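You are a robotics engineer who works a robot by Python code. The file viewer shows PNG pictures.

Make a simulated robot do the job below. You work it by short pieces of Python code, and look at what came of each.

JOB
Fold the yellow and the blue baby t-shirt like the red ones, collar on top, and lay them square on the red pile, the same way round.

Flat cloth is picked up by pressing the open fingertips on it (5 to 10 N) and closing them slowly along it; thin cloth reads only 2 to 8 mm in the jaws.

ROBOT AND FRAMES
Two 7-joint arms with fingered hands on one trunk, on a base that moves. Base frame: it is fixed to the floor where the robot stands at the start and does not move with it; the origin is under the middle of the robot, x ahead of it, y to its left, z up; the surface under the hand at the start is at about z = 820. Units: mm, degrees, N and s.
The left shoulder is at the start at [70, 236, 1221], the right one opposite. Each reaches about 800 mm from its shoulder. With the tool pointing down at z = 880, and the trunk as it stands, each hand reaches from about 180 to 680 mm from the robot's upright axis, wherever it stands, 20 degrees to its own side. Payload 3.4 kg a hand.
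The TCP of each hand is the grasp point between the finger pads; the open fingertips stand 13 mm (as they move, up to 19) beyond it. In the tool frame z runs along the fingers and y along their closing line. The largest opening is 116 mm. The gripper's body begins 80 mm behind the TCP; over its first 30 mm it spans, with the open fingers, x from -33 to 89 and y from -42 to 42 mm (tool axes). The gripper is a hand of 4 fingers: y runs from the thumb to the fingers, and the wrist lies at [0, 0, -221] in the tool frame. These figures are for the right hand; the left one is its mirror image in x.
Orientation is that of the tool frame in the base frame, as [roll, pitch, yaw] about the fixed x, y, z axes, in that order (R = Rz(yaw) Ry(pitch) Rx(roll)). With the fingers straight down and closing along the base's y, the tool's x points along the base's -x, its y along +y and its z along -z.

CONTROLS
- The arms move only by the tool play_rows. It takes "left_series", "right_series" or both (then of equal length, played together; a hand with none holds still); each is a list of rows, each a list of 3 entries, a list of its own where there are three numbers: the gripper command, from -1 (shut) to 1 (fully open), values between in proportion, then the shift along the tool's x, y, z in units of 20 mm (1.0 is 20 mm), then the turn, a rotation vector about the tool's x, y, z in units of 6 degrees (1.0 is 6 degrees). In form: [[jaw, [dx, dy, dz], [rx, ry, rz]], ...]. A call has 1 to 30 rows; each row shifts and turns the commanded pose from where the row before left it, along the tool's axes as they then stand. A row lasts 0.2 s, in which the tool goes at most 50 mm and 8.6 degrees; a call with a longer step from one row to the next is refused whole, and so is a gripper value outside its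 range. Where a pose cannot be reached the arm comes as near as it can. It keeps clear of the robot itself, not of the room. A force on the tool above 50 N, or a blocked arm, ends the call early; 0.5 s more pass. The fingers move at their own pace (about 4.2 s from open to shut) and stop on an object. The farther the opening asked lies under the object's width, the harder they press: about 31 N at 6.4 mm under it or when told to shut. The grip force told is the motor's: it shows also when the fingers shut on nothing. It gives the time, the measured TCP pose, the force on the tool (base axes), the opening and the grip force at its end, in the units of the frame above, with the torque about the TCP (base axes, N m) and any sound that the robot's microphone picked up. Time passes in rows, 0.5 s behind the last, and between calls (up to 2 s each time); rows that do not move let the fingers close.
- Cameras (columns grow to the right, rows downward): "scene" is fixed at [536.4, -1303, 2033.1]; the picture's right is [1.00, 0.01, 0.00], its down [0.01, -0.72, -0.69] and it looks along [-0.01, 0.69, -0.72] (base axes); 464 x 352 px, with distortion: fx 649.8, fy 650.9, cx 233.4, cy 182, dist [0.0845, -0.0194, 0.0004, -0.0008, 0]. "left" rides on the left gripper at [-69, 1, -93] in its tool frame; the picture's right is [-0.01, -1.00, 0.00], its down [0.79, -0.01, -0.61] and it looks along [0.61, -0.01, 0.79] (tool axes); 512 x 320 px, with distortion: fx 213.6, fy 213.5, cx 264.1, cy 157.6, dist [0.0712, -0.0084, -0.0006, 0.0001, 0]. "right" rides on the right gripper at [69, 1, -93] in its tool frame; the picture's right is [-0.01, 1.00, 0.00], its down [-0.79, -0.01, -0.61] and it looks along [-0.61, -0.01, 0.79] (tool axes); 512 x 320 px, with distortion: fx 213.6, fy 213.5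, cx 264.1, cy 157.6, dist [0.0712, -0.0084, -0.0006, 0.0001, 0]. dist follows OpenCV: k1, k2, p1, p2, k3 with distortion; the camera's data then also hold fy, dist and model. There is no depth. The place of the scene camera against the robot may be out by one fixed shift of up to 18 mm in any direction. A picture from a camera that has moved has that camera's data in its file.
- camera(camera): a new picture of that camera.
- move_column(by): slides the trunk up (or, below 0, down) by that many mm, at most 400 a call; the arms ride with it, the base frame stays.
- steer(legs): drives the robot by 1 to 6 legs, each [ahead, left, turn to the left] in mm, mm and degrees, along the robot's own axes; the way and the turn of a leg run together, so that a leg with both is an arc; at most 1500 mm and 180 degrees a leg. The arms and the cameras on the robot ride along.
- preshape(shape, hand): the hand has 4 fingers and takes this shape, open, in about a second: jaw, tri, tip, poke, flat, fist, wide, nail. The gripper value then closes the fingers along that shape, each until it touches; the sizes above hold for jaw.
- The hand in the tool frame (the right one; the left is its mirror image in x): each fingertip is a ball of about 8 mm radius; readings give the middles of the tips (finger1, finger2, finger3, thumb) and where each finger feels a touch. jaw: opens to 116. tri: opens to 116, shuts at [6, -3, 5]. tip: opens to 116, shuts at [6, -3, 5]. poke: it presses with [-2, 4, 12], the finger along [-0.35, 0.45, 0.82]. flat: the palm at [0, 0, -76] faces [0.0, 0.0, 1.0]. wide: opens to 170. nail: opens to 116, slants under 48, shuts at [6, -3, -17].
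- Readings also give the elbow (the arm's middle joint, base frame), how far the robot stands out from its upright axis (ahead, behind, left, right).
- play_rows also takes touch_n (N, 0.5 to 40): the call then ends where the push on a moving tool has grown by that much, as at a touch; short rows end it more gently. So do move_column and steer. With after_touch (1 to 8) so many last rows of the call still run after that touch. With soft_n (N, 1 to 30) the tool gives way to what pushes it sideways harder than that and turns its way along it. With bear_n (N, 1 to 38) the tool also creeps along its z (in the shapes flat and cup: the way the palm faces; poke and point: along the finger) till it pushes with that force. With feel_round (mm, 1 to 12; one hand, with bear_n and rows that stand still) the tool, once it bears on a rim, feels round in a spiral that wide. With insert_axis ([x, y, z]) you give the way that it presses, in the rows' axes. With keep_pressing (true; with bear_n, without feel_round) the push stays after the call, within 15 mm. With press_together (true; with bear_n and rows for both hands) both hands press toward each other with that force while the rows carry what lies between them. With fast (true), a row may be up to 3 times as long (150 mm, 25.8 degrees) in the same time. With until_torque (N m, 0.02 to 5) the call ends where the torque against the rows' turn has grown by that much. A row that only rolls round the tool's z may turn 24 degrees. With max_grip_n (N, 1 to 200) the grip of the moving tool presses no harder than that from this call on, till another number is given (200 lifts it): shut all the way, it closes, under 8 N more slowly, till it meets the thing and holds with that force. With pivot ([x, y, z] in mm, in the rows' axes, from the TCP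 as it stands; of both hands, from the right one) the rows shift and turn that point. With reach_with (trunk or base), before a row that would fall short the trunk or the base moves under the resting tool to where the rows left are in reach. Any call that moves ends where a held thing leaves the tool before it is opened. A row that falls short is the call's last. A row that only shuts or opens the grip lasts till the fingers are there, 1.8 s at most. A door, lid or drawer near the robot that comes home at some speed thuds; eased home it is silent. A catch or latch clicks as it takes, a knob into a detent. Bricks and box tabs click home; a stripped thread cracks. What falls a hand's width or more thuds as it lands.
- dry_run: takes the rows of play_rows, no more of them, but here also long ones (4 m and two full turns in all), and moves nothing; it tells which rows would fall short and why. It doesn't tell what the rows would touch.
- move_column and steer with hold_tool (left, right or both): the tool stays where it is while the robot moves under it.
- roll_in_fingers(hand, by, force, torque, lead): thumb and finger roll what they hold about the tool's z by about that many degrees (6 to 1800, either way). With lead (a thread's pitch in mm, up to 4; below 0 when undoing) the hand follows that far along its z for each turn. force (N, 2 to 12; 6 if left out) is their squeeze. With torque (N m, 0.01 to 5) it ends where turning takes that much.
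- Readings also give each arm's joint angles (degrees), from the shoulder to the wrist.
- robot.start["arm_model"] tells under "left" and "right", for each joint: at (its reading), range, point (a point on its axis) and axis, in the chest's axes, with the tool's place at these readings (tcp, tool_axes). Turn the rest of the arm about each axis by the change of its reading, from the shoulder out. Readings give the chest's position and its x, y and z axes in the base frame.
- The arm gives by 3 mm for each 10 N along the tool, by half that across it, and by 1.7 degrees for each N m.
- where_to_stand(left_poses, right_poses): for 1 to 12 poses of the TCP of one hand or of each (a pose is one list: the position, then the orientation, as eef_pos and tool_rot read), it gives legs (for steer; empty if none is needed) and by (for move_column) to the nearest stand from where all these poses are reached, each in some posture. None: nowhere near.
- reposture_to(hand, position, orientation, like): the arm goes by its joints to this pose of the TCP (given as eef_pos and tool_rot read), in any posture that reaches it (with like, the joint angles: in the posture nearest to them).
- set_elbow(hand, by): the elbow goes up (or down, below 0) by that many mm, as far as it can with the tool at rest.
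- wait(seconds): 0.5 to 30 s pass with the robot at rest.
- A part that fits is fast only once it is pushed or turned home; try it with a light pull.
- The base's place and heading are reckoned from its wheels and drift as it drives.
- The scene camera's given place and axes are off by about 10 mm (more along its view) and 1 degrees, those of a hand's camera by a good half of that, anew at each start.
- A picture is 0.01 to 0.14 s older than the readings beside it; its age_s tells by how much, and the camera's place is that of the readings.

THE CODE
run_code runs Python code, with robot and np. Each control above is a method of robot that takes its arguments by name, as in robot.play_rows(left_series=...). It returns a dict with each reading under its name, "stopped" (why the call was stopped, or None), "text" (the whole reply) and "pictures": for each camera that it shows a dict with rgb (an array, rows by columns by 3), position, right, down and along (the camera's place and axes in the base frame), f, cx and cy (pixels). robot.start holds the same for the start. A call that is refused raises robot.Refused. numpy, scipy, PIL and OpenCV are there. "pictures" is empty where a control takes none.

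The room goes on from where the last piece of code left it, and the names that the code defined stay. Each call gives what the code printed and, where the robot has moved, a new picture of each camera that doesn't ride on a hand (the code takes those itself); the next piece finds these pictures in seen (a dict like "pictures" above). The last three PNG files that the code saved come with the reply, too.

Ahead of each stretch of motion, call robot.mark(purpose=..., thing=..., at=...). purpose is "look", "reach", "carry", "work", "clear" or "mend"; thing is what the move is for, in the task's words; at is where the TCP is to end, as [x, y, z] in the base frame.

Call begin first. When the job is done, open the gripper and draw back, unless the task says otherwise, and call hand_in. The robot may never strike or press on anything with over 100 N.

Request:
begin()

```text
The code runs in /workdir/runs/start0.
time_s: 0.0
left_eef_pos: [439.6, -14.8, 1066.6]
left_tool_rot: [179.8, 0.0, 179.9]
left_force: [0.0, 0.0, 0.0]
left_ft_torque: [0.0, 0.0, 0.0]
left_width: 115.9
left_grasp_force: 0.0
left_shape: jaw
left_fingertips: [[-19.3, 66.7, 4.9], [19.1, 65.9, 4.7], [19.2, -65.6, 5.0], [-19.1, -66.3, 4.8]]
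left_joint angles: [92.3, 13.3, -80.7, 90.1, -87.8, 99.8, -12.9]
left_elbow: [342.0, 272.0, 1237.0]
right_eef_pos: [397.0, -410.8, 1136.3]
right_tool_rot: [179.9, 0.0, -180.0]
right_force: [0.0, 0.0, 0.0]
right_ft_torque: [0.0, 0.0, 0.0]
right_width: 115.9
right_grasp_force: 0.0
right_shape: jaw
right_fingertips: [[19.3, 65.9, 5.0], [-18.5, 65.7, 5.8], [-18.3, -66.0, 5.6], [19.2, -65.5, 5.1]]
right_joint angles: [153.3, 80.5, -133.8, 106.5, -76.0, 105.5, 114.2]
right_elbow: [117.0, -502.0, 1271.0]
trunk travel left (down, up): [-728.0, 212.0]
robot x, y, heading: [0.8, -1.5, -0.2]
stands out: [540.0, 260.0, 330.0, 570.0]
chest position: [3.1, -1.8, 1220.9]
chest axes: [[1.0, 0.0, -0.0025], [0.0, 1.0, 0.0015], [0.0025, -0.0015, 1.0]]
at 0 s; pictures: scene
```

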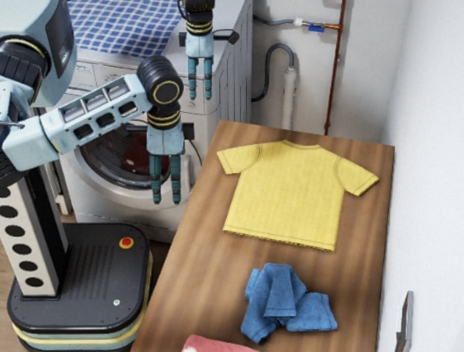

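```python
import numpy as np, cv2, json
from PIL import Image
print(robot.start.keys())
print(robot.start['arm_model'])
P={}
for c in ['scene','left','right']:
    r=robot.camera(camera=c)
    p=r['pictures'][c]; P[c]=p
    print(c,{k:v for k,v in p.items() if k!='rgb'})
    im=Image.fromarray(p['rgb']); im=im.resize((im.width*3,im.height*3),Image.LANCZOS); im.save(f'{c}0.png')
print(r['text'])
```

```text
dict_keys(['stopped', 'text', 'time_s', 'left_eef_pos', 'left_tool_rot', 'left_force', 'left_ft_torque', 'left_width', 'left_grasp_force', 'left_shape', 'left_fingertips', 'left_joint angles', 'left_elbow', 'right_eef_pos', 'right_tool_rot', 'right_force', 'right_ft_torque', 'right_width', 'right_grasp_force', 'right_shape', 'right_fingertips', 'right_joint angles', 'right_elbow', 'trunk travel left (down, up)', 'robot x, y, heading', 'stands out', 'chest position', 'chest axes', 'pictures', 'arm_model'])
{'left': {'at': [92.31, 13.33, -80.73, 90.15, -87.84, 99.84, -12.94], 'range': [[-66.0, 170.0], [-23.0, 147.0], [-147.0, 147.0], [2.0, 144.0], [-164.0, 164.0], [-115.0, 115.0], [-172.0, 172.0]], 'point': [[66.9, 171.0, 0.0], [66.9, 237.9, -0.1], [146.7, 256.9, 3.3], [339.1, 273.5, 16.1], [388.2, 186.7, 34.0], [433.2, -11.5, 69.5], [433.4, -11.5, 14.5]], 'axis': [[0.0, -1.0, 0.0015], [-0.0428, 0.0015, 0.9991], [-0.9722, -0.2307, -0.0413], [0.0794, -0.1582, -0.9842], [-0.2179, 0.9607, -0.172], [0.975, 0.222, 0.0047], [-0.0048, 0.0, 1.0]], 'slides': [False, False, False, False, False, False, False], 'tcp': [434.2, -11.5, -151.9], 'tool_axes': [[-1.0, 0.0019, -0.0048], [0.0019, 1.0, 0.0], [0.0048, 0.0, -1.0]]}, 'right': {'at': [153.34, 80.46, -133.83, 106.46, -76.02, 105.52, 114.18], 'range': [[-66.0, 170.0], [-23.0, 147.0], [-147.0, 147.0], [2.0, 144.0], [-164.0, 164.0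], [-115.0, 115.0], [-172.0, 172.0]], 'point': [[66.9, -167.3, 0.5], [66.9, -234.2, 0.6], [73.0, -315.1, 12.9], [114.0, -500.5, 51.0], [208.9, -488.3, 84.1], [390.1, -406.9, 140.1], [390.4, -407.0, 85.1]], 'axis': [[0.0, -1.0, 0.0015], [0.8948, -0.0007, -0.4465], [0.074, -0.9859, 0.1498], [-0.3407, 0.1162, 0.933], [0.8779, 0.3945, 0.2714], [-0.4089, 0.9126, -0.0041], [0.0052, -0.0021, -1.0]], 'slides': [False, False, False, False, False, False, False], 'tcp': [391.3, -407.3, -81.3], 'tool_axes': [[-1.0, 0.0008, -0.0052], [0.0008, 1.0, -0.0021], [0.0052, -0.0021, -1.0]]}}
scene {'position': array([  536.4, -1303. ,  2033.1]), 'right': array([0.9999, 0.0136, 0.    ]), 'down': array([ 0.0098, -0.7212, -0.6926]), 'along': array([-0.0094,  0.6925, -0.7213]), 'f': 649.8, 'cx': 233.4, 'cy': 182.0, 'fy': 650.9, 'dist': array([ 0.0845, -0.0194,  0.0004, -0.0008,  0.    ]), 'model': 'radial', 'age_s': 0.132}
left {'position': array([ 509.2,  -14.9, 1159.2]), 'right': array([ 0.0064, -1.    , -0.0033]), 'down': array([-0.7945, -0.007 ,  0.6071]), 'along': array([-0.6071, -0.0012, -0.7945]), 'f': 213.6, 'cx': 264.1, 'cy': 157.6, 'fy': 213.5, 'dist': array([ 0.0712, -0.0084, -0.0006,  0.0001,  0.    ]), 'model': 'radial', 'age_s': 0.13}
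right {'position': array([ 328.4, -410.3, 1229.8]), 'right': array([0.0106, 1.    , 0.0014]), 'down': array([ 0.7947, -0.0093,  0.6069]), 'along': array([ 0.6069, -0.0053, -0.7948]), 'f': 213.6, 'cx': 264.1, 'cy': 157.6, 'fy': 213.5, 'dist': array([ 0.0712, -0.0084, -0.0006,  0.0001,  0.    ]), 'model': 'radial', 'age_s': 0.114}
taken
at 0 s; pictures: scene0.png, left0.png, right0.png
```

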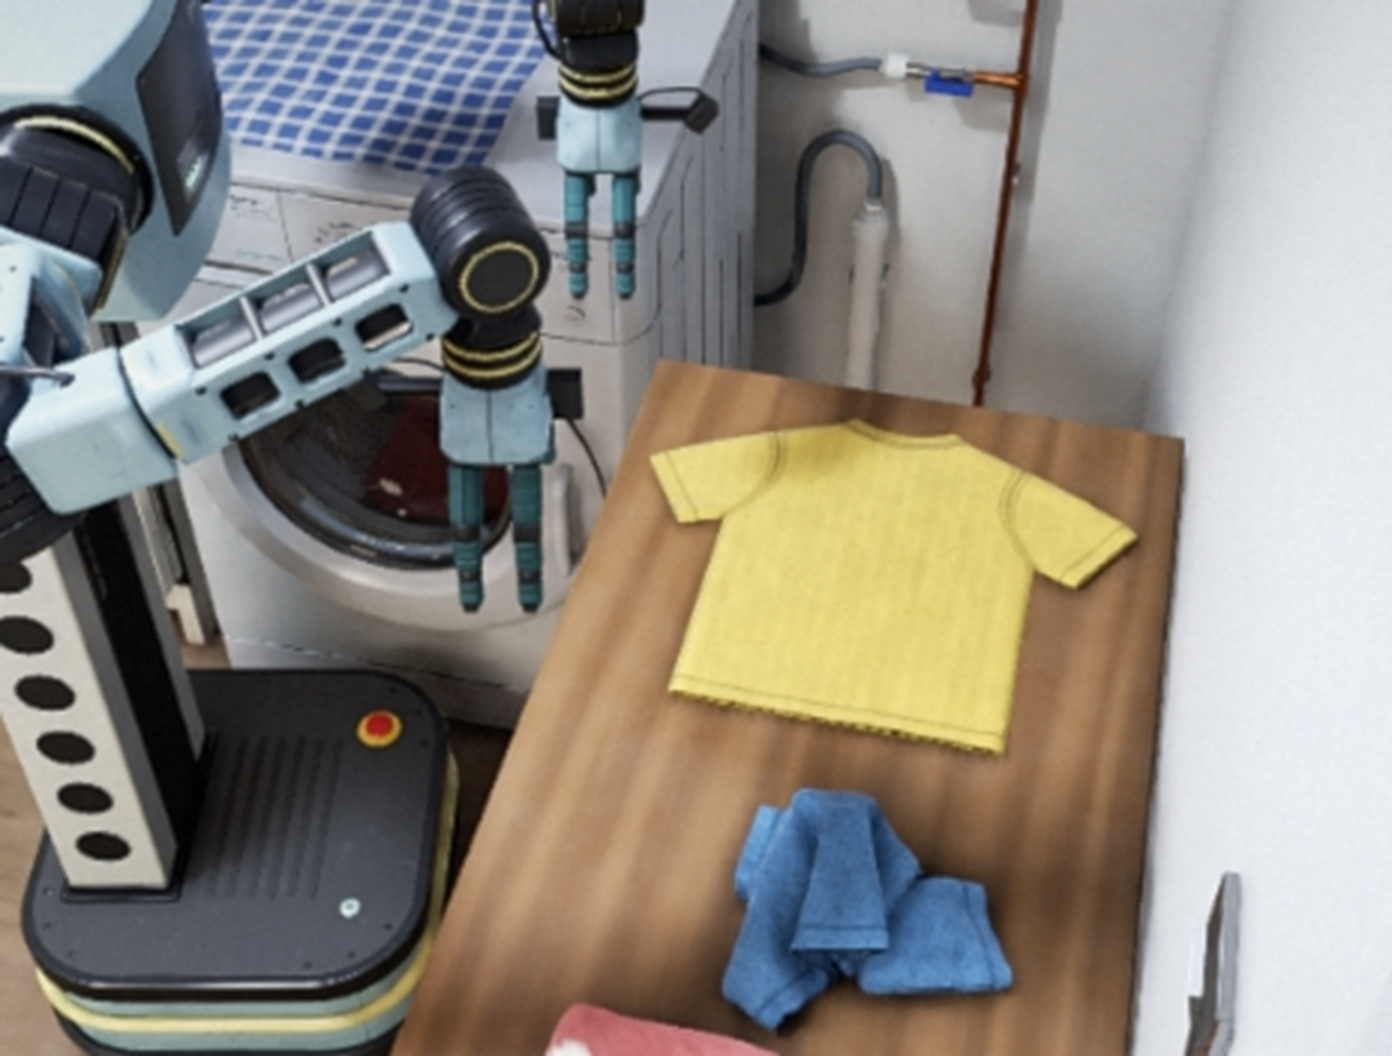

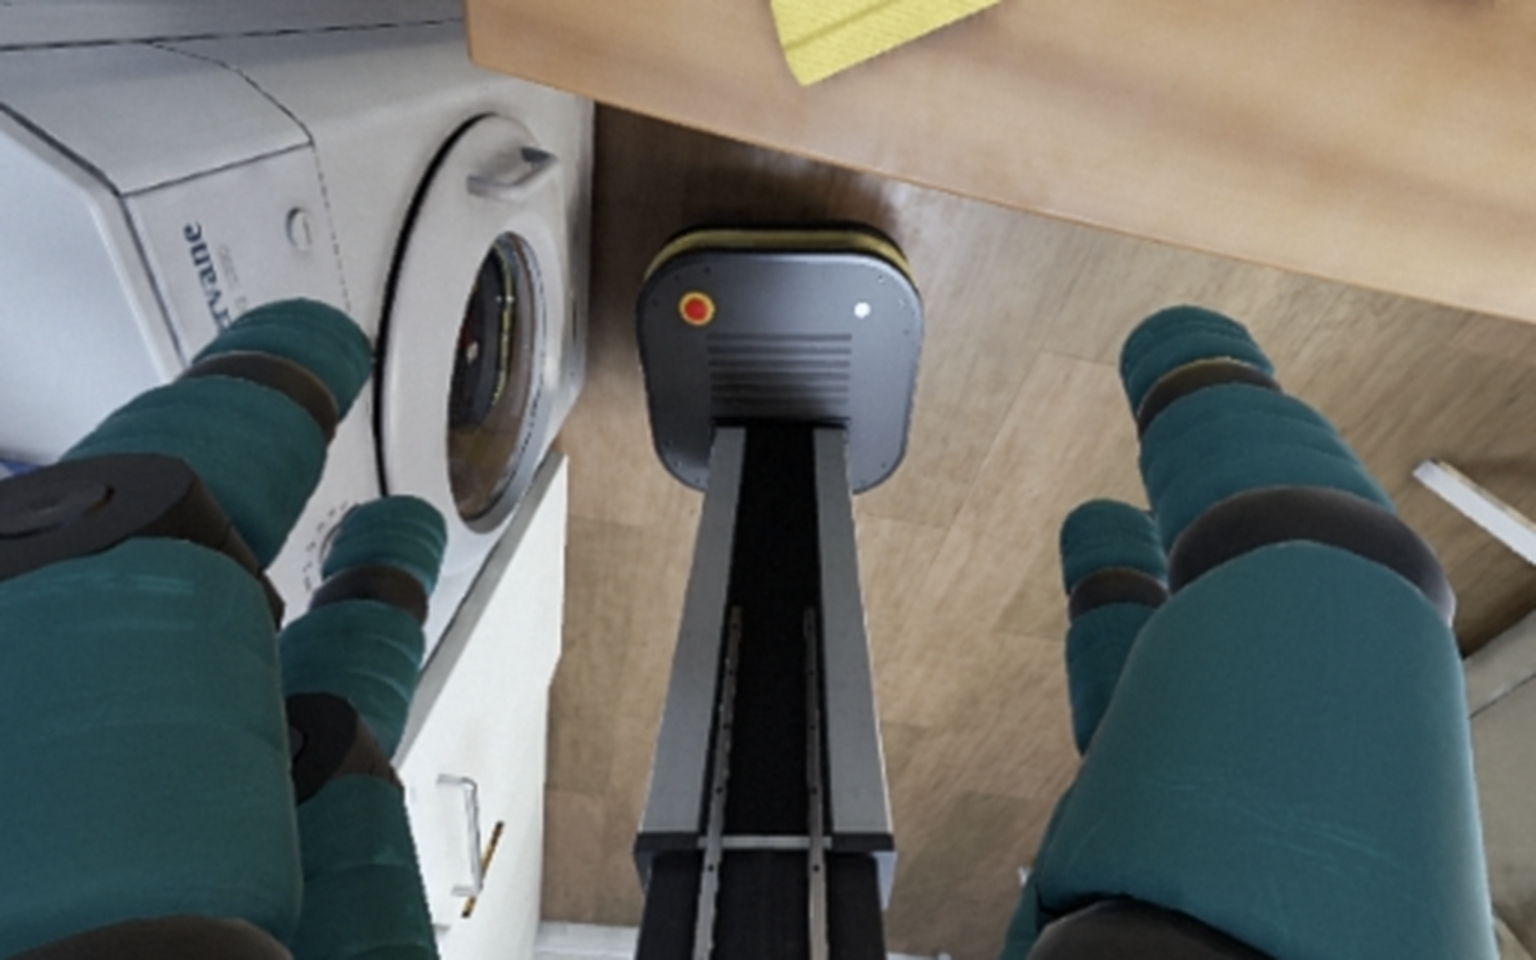

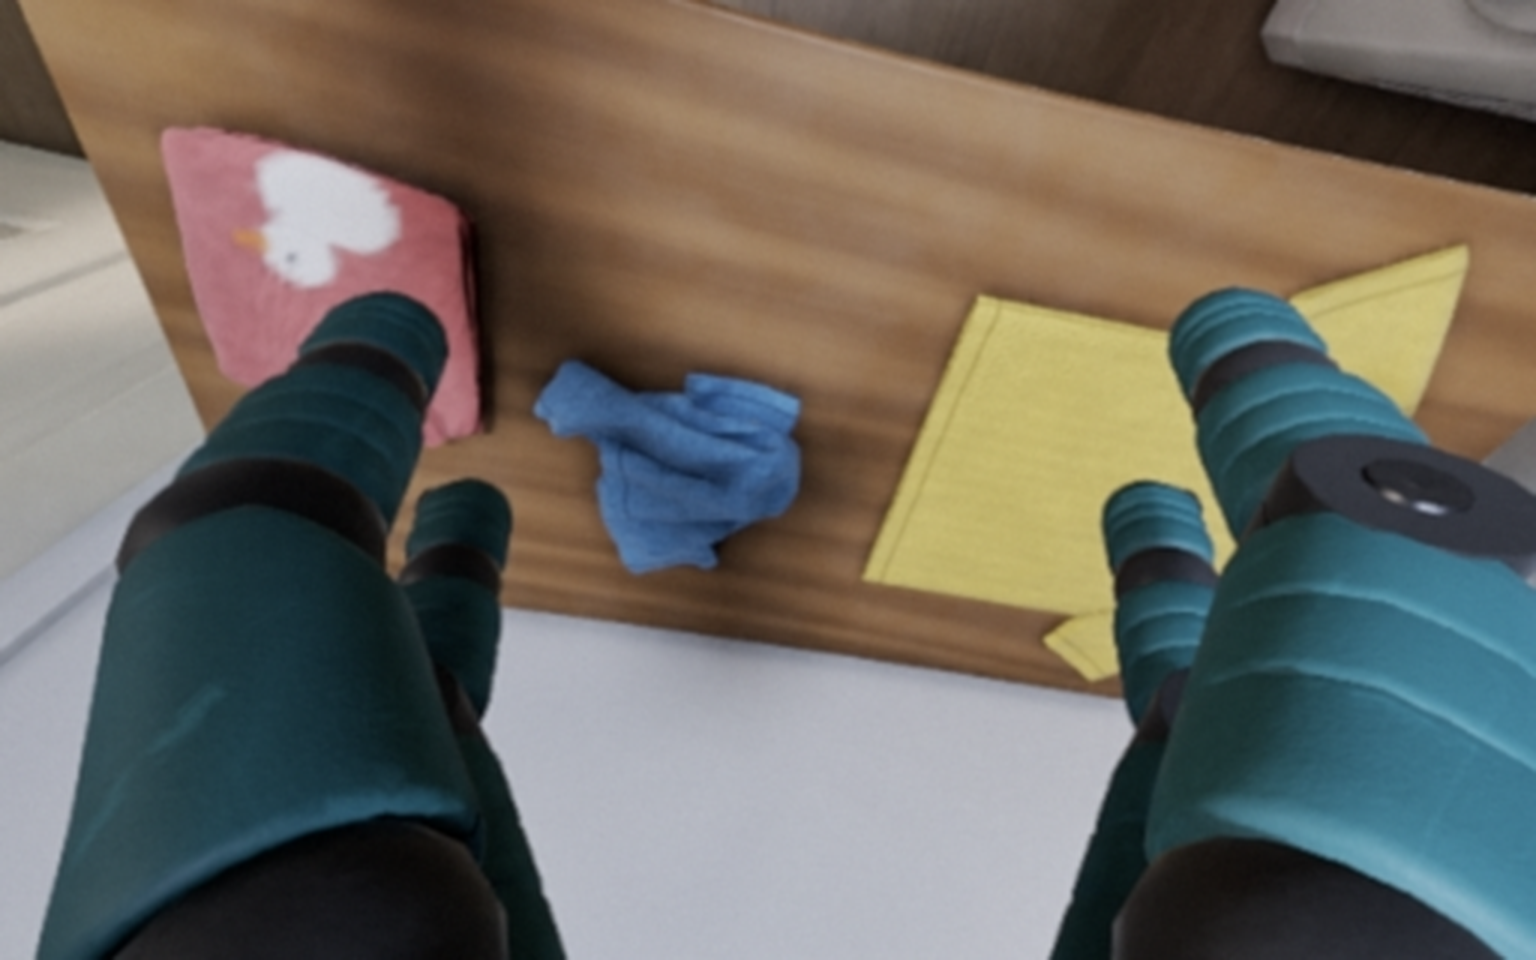

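```python
from scipy.spatial.transform import Rotation as Rot
def proj(p,X):
    X=np.asarray(X,float); d=X-p['position']
    z=d@p['along']; x=d@p['right']/z; y=d@p['down']/z
    k1,k2,p1,p2,k3=p['dist']; r2=x*x+y*y
    f=1+k1*r2+k2*r2*r2+k3*r2**3
    xd=x*f+2*p1*x*y+p2*(r2+2*x*x); yd=y*f+p1*(r2+2*y*y)+2*p2*x*y
    u=p['f']*xd+p['cx']; v=p['fy']*yd+p['cy']
    bad=(z<=1)|(r2>4)
    return np.stack([np.where(bad,-1e4,u),np.where(bad,-1e4,v)],-1)
def ray(p,u,v):
    K=np.array([[p['f'],0,p['cx']],[0,p['fy'],p['cy']],[0,0,1]])
    q=cv2.undistortPointsIter(np.array([[[u,v]]],float),K,np.array(p['dist'],float),None,None,(3,100,1e-9))[0,0]
    d=p['right']*q[0]+p['down']*q[1]+p['along']; return d/np.linalg.norm(d)
def hit(p,u,v,z=820):
    d=ray(p,u,v); return p['position']+d*(z-p['position'][2])/d[2]
def tri(obs):
    A=np.zeros((3,3));b=np.zeros(3)
    for p,u,v in obs:
        d=ray(p,u,v);M=np.eye(3)-np.outer(d,d);A+=M;b+=M@p['position']
    X=np.linalg.solve(A,b)
    return X,[np.linalg.norm(np.cross(X-p['position'],ray(p,u,v))) for p,u,v in obs]
def ortho(p,xr,yr,z=820,s=1.0,grid=50,name=None):
    # picture: right=+x, up=+y
    xs=np.arange(xr[0],xr[1],1/s); ys=np.arange(yr[1],yr[0],-1/s)
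    XX,YY=np.meshgrid(xs,ys); uv=proj(p,np.stack([XX,YY,np.full_like(XX,z)],-1)).astype(np.float32)
    im=cv2.remap(p['rgb'],uv[...,0],uv[...,1],cv2.INTER_CUBIC)
    im=np.ascontiguousarray(im)
    if grid:
        ov=im.copy()
        for x in range(int(np.ceil(xr[0]/grid)*grid),int(xr[1]),grid):
            c=int((x-xr[0])*s); cv2.line(ov,(c,0),(c,im.shape[0]),(255,255,255),1)
        for y in range(int(np.ceil(yr[0]/grid)*grid),int(yr[1]),grid):
            c=int((yr[1]-y)*s); cv2.line(ov,(0,c),(im.shape[1],c),(255,255,255),1)
        im=cv2.addWeighted(ov,0.3,im,0.7,0)
        for x in range(int(np.ceil(xr[0]/grid)*grid),int(xr[1]),grid):
            cv2.putText(im,str(x),(int((x-xr[0])*s)-12,12),0,0.4,(0,255,0),1)
        for y in range(int(np.ceil(yr[0]/grid)*grid),int(yr[1]),grid):
            cv2.putText(im,str(y),(0,int((yr[1]-y)*s)+4),0,0.4,(0,255,0),1)
    if name: Image.fromarray(im).save(name)
    return im
a=ortho(P['scene'],(200,1100),(-1000,300),name='o_scene.png')
b=ortho(P['right'],(200,1100),(-1000,300),name='o_right.png')
c=ortho(P['left'],(200,1100),(-1000,300),name='o_left.png')
```

```text
at 0 s; pictures: o_scene.png, o_right.png, o_left.png
```

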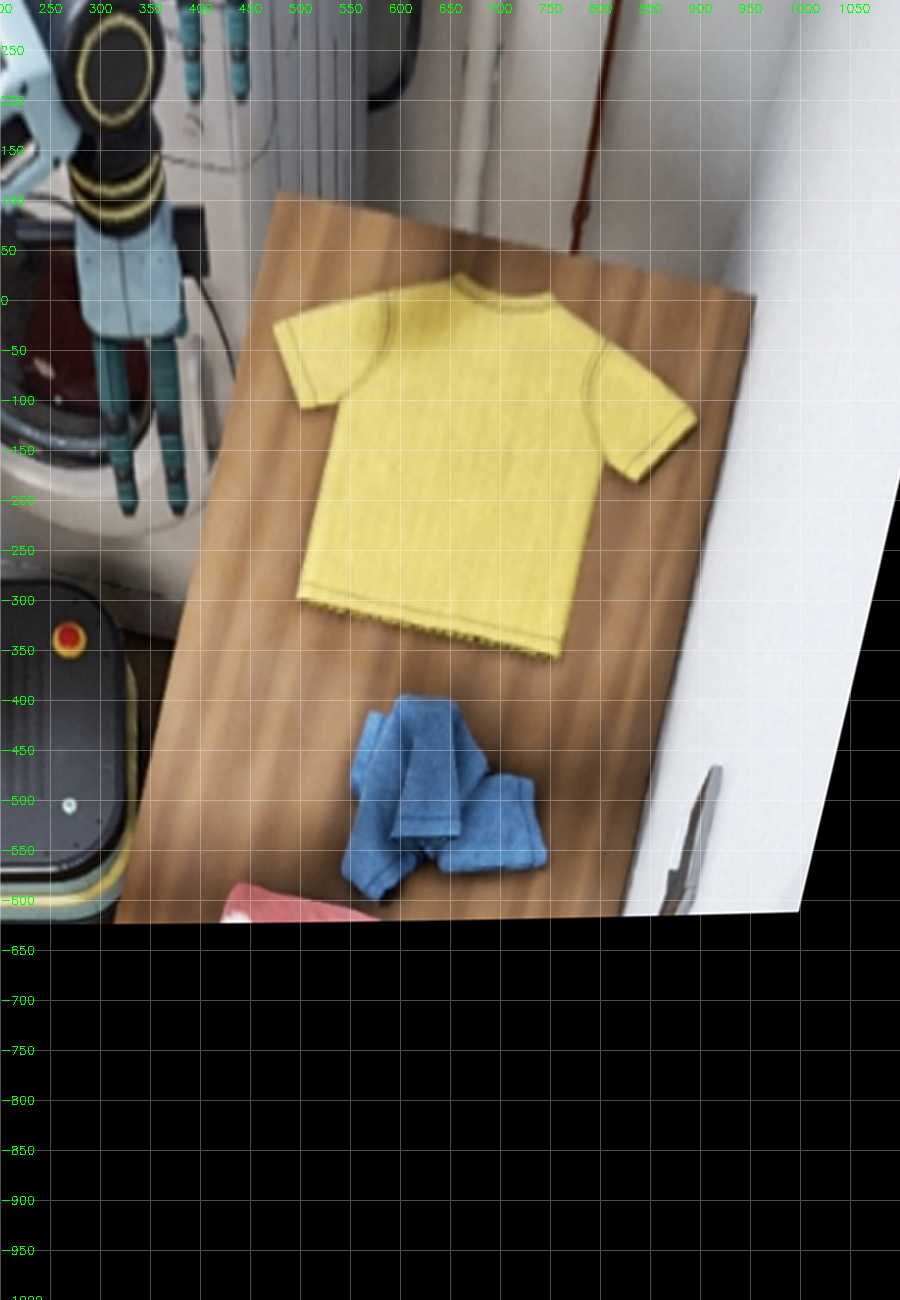

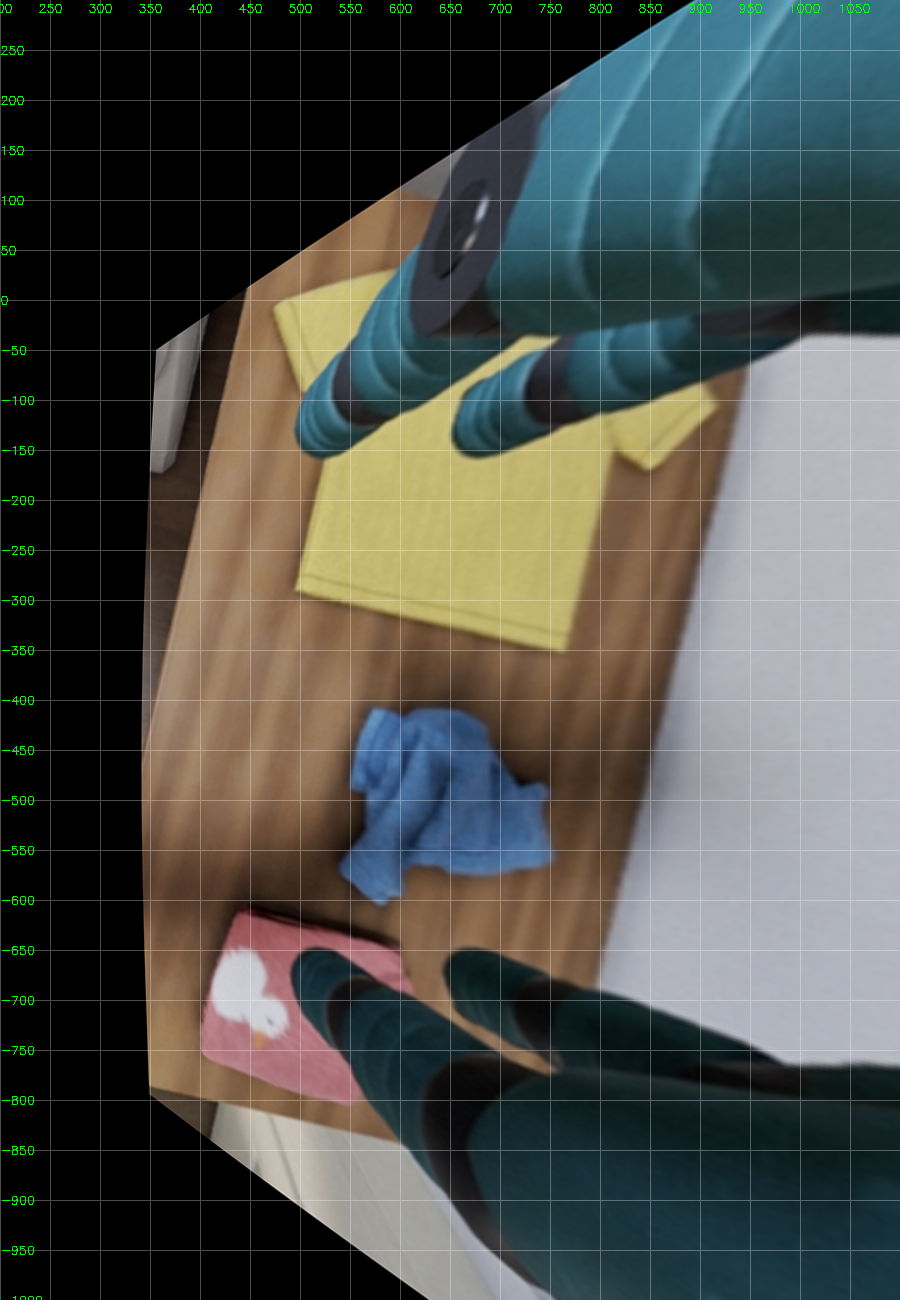

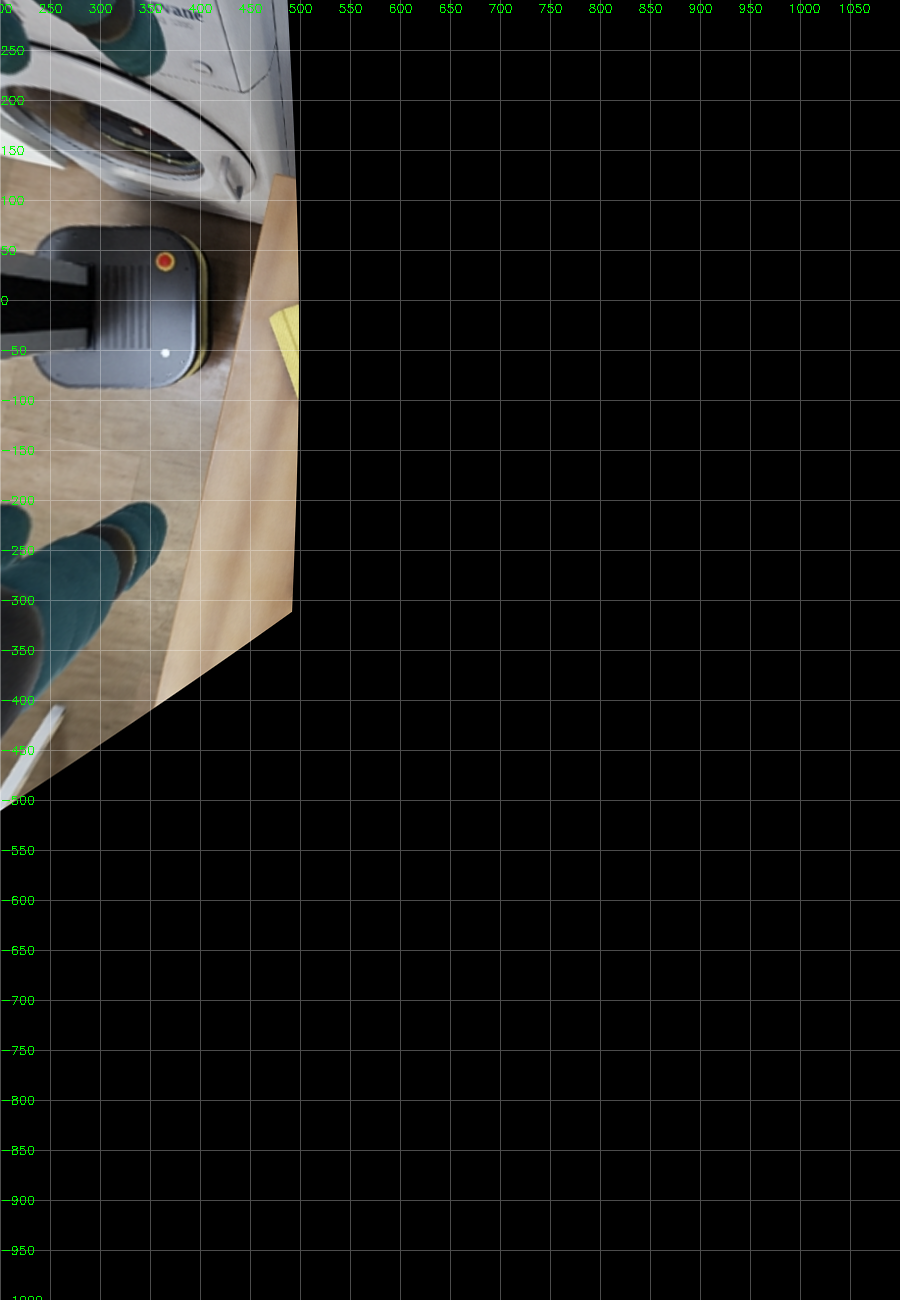

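```python
def crop(p,box,s,name=None):
    im=Image.fromarray(p['rgb']).crop(box); im=im.resize((im.width*s,im.height*s),Image.BICUBIC)
    if name: im.save(name)
    return im
def avgpic(c,n=4):
    ps=[robot.camera(camera=c)['pictures'][c] for i in range(n)]
    p=dict(ps[-1]); p['rgb']=np.clip(np.mean([q['rgb'].astype(float) for q in ps],0)+0.5,0,255).astype(np.uint8); return p
P0={c:avgpic(c) for c in ['scene','left','right']}
crop(P0['right'],(40,25,290,205),6,'c1.png')
crop(P0['scene'],(170,245,360,352),7,'c2.png')
crop(P0['scene'],(200,110,410,270),7,'c3.png')
# e-stop button, white lamp
print(tri([(P0['scene'],379/3-.33,727/3-.33),(P0['left'],696/3-.33,308/3-.33)]))
print(tri([(P0['scene'],350/3-.33,907/3-.33),(P0['left'],862/3-.33,310/3-.33)]))
for z in (100,150,200,250): print(z,hit(P0['left'],780/3,226/3,z),hit(P0['left'],637/3,310/3,z),hit(P0['left'],923/3,310/3,z))
print('sleeve',tri([(P0['right'],1468/3-.33,244/3-.33),(P0['left'],803/3-.33,87/3-.33)]))
print('sleeve',tri([(P0['right'],1468/3-.33,244/3-.33),(P0['scene'],650/3-.33,458/3-.33)]))
print('hem n',tri([(P0['right'],979/3-.33,295/3-.33),(P0['scene'],669/3-.33,690/3-.33)]))
print('hem f',tri([(P0['right'],863/3-.33,579/3-.33),(P0['scene'],1004/3-.33,753/3-.33)]))
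print('red',tri([(P0['right'],455/3-.33,203/3-.33),(P0['scene'],577/3-.33,1005/3-.33)]))
```

```text
(array([130.75245862, 127.54895904, 241.97027794]), [np.float64(10.912414195655014), np.float64(10.912414195655145)])
(array([ 130.93389317, -119.66723314,  242.45273374]), [np.float64(11.703281388274345), np.float64(11.703281388274348)])
100 [194.92971742   6.24084532 100.        ] [ 52.11875021 254.56117554 100.        ] [  56.31260061 -240.34286477  100.        ]
150 [209.76498378   5.24288246 150.        ] [ 73.69547084 241.8411427  150.        ] [  77.69134869 -229.70073558  150.        ]
200 [224.60025014   4.24491959 200.        ] [ 95.27219147 229.12110987 200.        ] [  99.07009677 -219.05860639  200.        ]
250 [239.4355165    3.24695673 250.        ] [116.8489121  216.40107704 250.        ] [ 120.44884485 -208.4164772   250.        ]
sleeve (array([469.09852643, -17.95669271, 831.77717351]), [np.float64(0.7191444127765729), np.float64(0.719144412776737)])
sleeve (array([472.99916729,  -7.76696295, 811.18648955]), [np.float64(7.527306578556067), np.float64(7.5273065785560265)])
hem n (array([ 497.6925633 , -287.45166866,  809.16026446]), [np.float64(1.7960816279919458), np.float64(1.7960816279920404)])
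hem f (array([ 762.56835229, -352.39805084,  817.61641398]), [np.float64(3.226325320427876), np.float64(3.226325320427739)])
red (array([ 436.02625813, -599.44057921,  842.72097096]), [np.float64(5.745234416335485), np.float64(5.7452344163355376)])
at 0 s; pictures: c1.png, c2.png, c3.png
```

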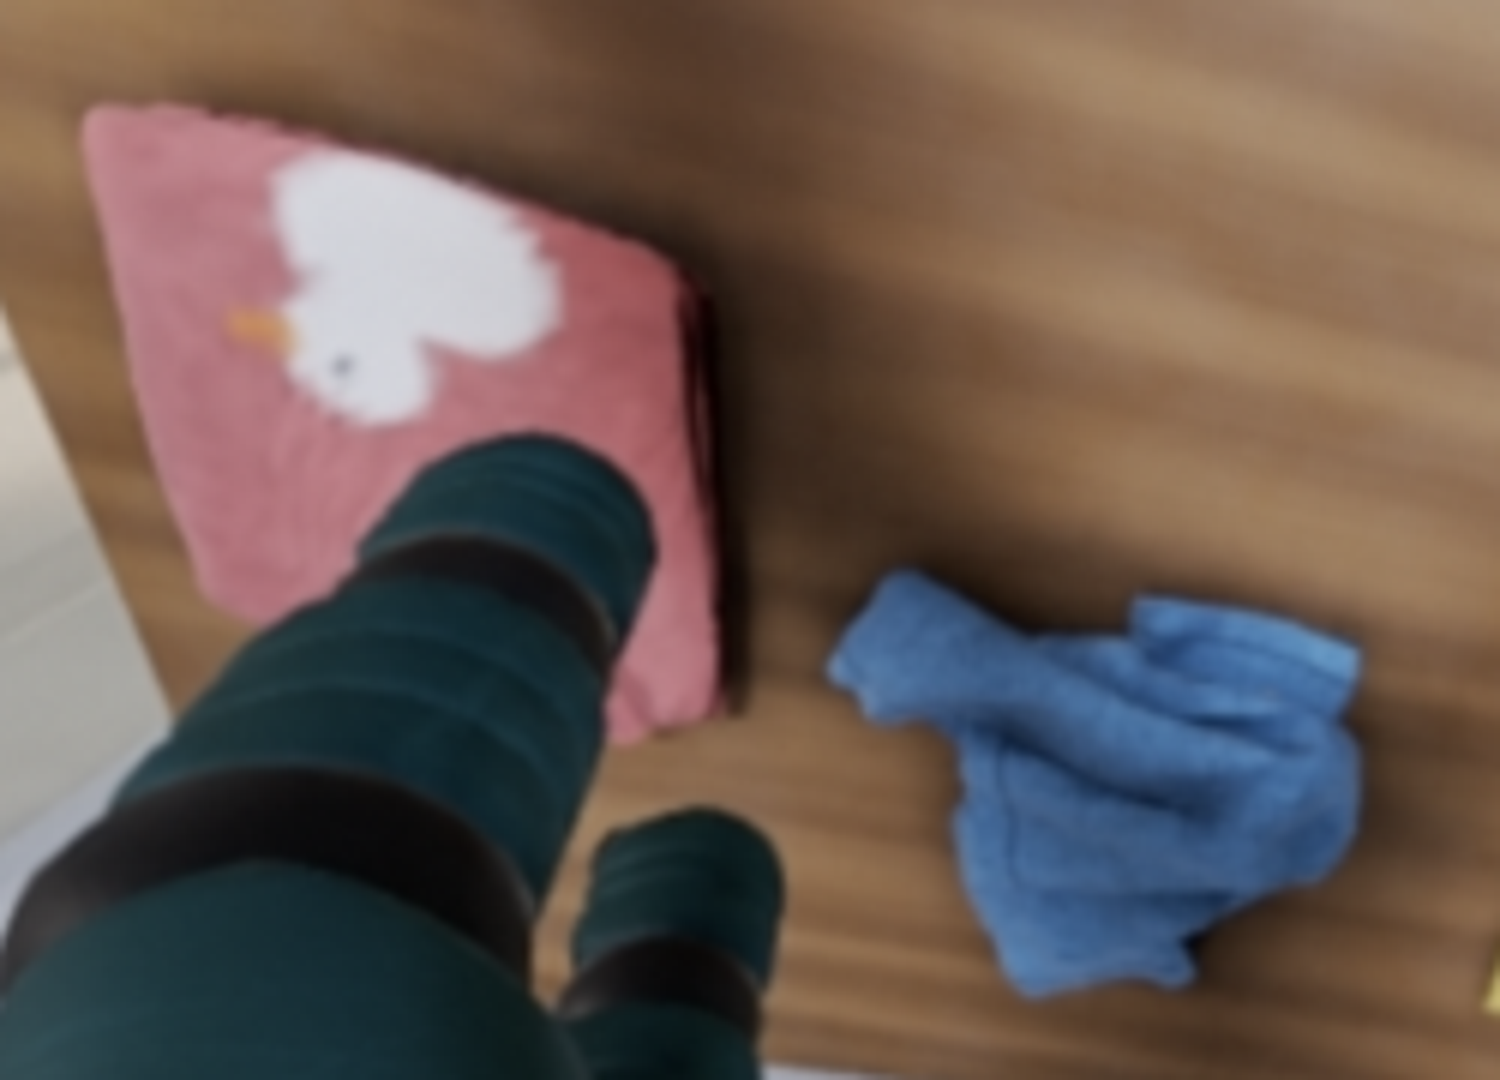

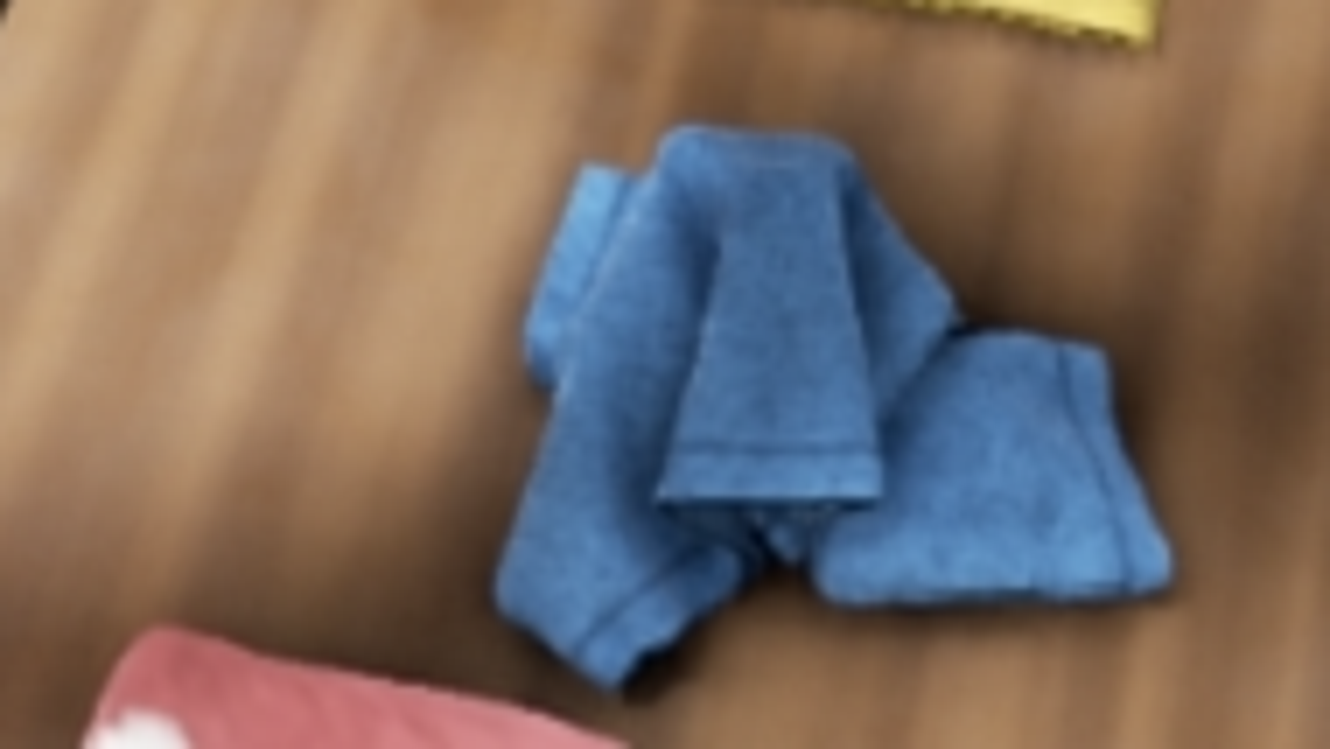

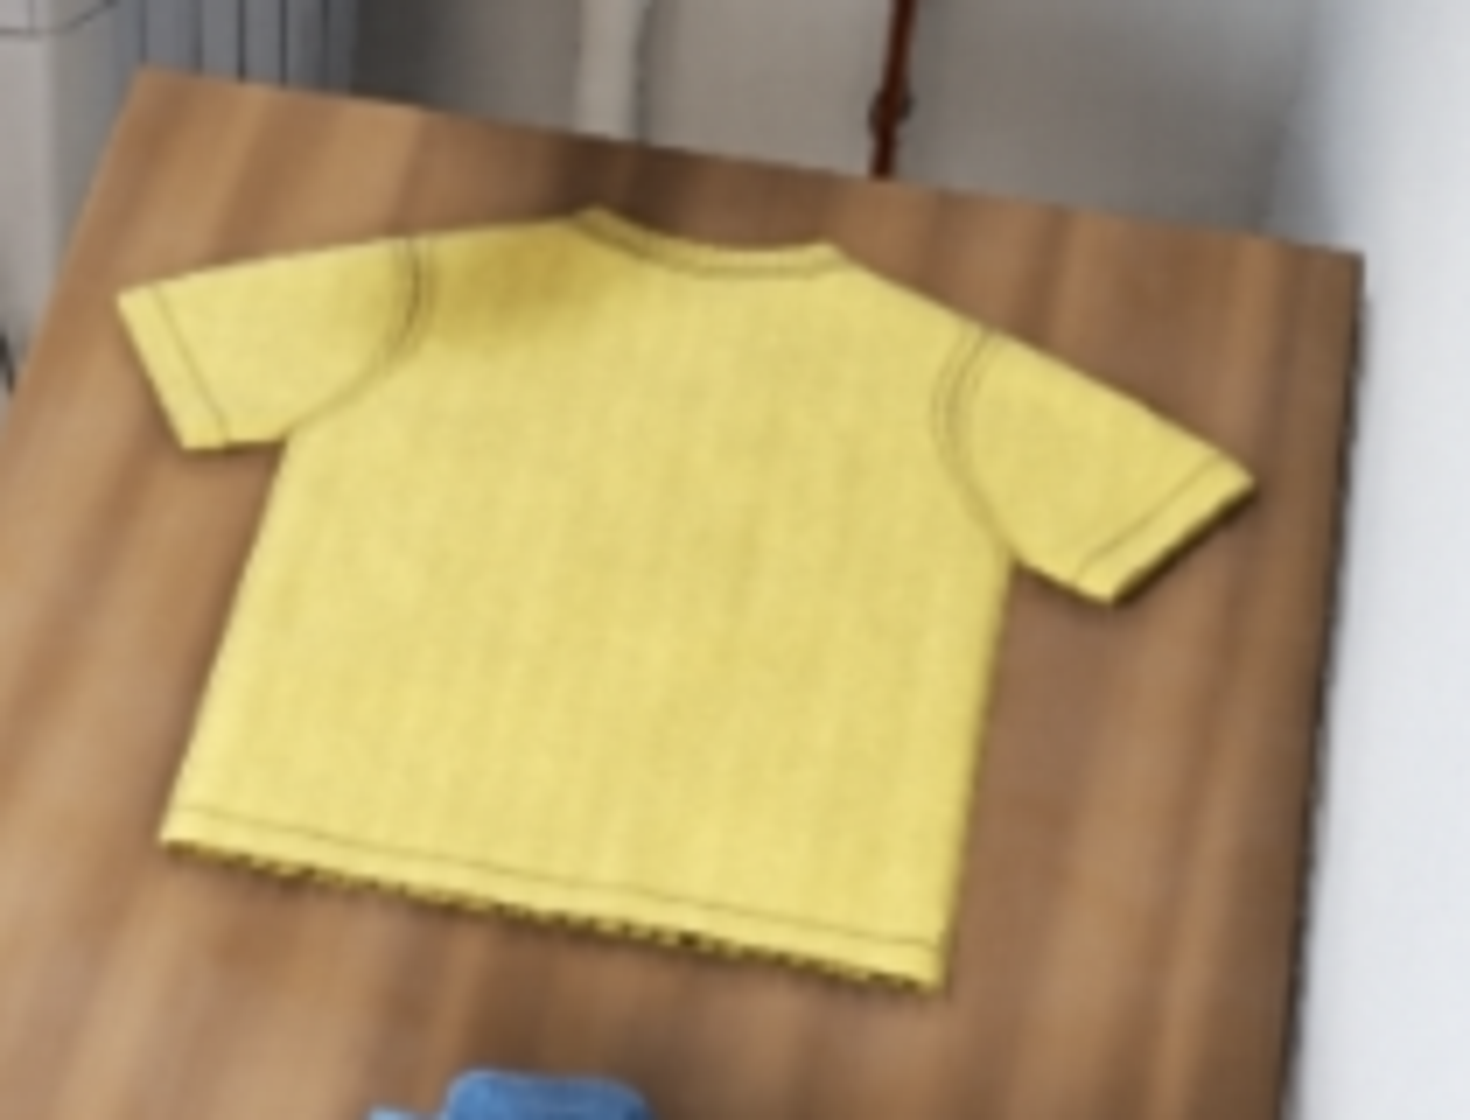

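```python
L,Rr,S=P0['left'],P0['right'],P0['scene']
e1=hit(L,470/3,62/3); e2=hit(L,1530/3,318/3); e3=hit(Rr,700/3,3/3); e4=hit(Rr,1530/3,196/3)
print(e1,e2,e3,e4)
for a,b in ((e1,e2),(e4,e3),(hit(S,660/3,360/3),hit(S,392/3,1050/3)),(hit(S,1185/3,438/3),hit(S,1130/3,1050/3)),(hit(Rr,1120/3,698/3),hit(Rr,505/3,608/3))):
    d=a-b; print(np.degrees(np.arctan2(d[0],d[1])))
TH=-12.8
eu=np.array([np.cos(np.radians(TH)),np.sin(np.radians(TH)),0]); ev=np.array([-eu[1],eu[0],0]); ez=np.array([0,0,1.])
M=np.stack([eu,ev,ez],1)
def T(X): return np.asarray(X,float)@M      # base -> table
def B(X): return np.asarray(X,float)@M.T    # table -> base
np.set_printoptions(precision=1,suppress=True,linewidth=160)
for e in (e1,e2,e3,e4,hit(Rr,1120/3,698/3),hit(Rr,505/3,608/3),hit(Rr,20/3,3/3),hit(Rr,205/3,430/3)): print(T(e))
print('machine',T(hit(L,585/3,390/3,0)),T(hit(L,593/3,105/3,0)),T(hit(L,545/3,920/3,0)),T(hit(L,565/3,455/3,0)))
print('white thing',T(hit(L,1420/3,470/3,0)),T(hit(L,1530/3,545/3,0)),T(hit(L,1465/3,660/3,0)),T(hit(L,1530/3,610/3,0)))
print('right cam floor', T(hit(Rr,1265/3,50/3,0)),T(hit(Rr,85/3,158/3,0)),T(hit(Rr,5/3,140/3,0)))
for uv in ((1232,875),(1195,1050)):
    d=ray(S,uv[0]/3,uv[1]/3); t=(930-T(S['position'])[0])/T(d)[0]; print('wall thing',T(S['position']+t*d))
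def orthoT(p,ur,vr,z=820,s=1.5,grid=50,name=None):
    # seen from the robot: up=+u, left=+v
    us=np.arange(ur[1],ur[0],-1/s); vs=np.arange(vr[1],vr[0],-1/s)
    VV,UU=np.meshgrid(vs,us); uv=proj(p,B(np.stack([UU,VV,np.full_like(UU,z)],-1))).astype(np.float32)
    im=np.ascontiguousarray(cv2.remap(p['rgb'],uv[...,0],uv[...,1],cv2.INTER_CUBIC))
    if grid:
        ov=im.copy()
        U=range(int(np.ceil(ur[0]/grid)*grid),int(ur[1]),grid); V=range(int(np.ceil(vr[0]/grid)*grid),int(vr[1]),grid)
        for v in V: c=int(round((vr[1]-v)*s)); cv2.line(ov,(c,0),(c,im.shape[0]),(255,255,255),1)
        for u in U: c=int(round((ur[1]-u)*s)); cv2.line(ov,(0,c),(im.shape[1],c),(255,255,255),1)
        im=cv2.addWeighted(ov,0.25,im,0.75,0)
        for v in V: cv2.putText(im,str(v),(int((vr[1]-v)*s)-14,12),0,0.42,(0,255,0),1)
        for u in U: cv2.putText(im,str(u),(0,int((ur[1]-u)*s)+4),0,0.42,(0,255,0),1)
    if name: Image.fromarray(im).save(name)
    return im
orthoT(S,(400,960),(-750,250),name='a.png'); orthoT(Rr,(400,960),(-750,250),name='b.png');
```

```text
[474.0154372  126.47781182 820.        ] [ 356.00579945 -403.96226601  820.        ] [ 342.72336049 -456.4285349   820.        ] [447.26156063  11.09600424 820.        ]
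12.542606600893604
12.603978236734058
12.710700323936557
12.45294489861057
13.586387170423377
[434.2 228.4 820. ]
[ 436.7 -315.1  820. ]
[ 435.3 -369.2  820. ]
[433.7 109.9 820. ]
[938.9 144.5 820. ]
[ 930.2 -491.   820. ]
[ 515.4 -688.   820. ]
[ 768.8 -688.3  820. ]
machine [-252.9  364.6    0. ] [265.5 365.5   0. ] [-3105.    409.5     0. ] [-431.2  401.4    0. ]
white thing [  -47.3 -1407.3     0. ] [ -177.7 -1798.9     0. ] [ -565.8 -2006.7     0. ] [ -360.9 -1987.4     0. ]
right cam floor [369.9 414.4   0. ] [  933.2 -1415.2     0. ] [  933.5 -1521.2     0. ]
wall thing [ 930.  -583.1 1264.9]
wall thing [ 930.  -628.3 1183.1]
at 0 s; pictures: a.png, b.png
```

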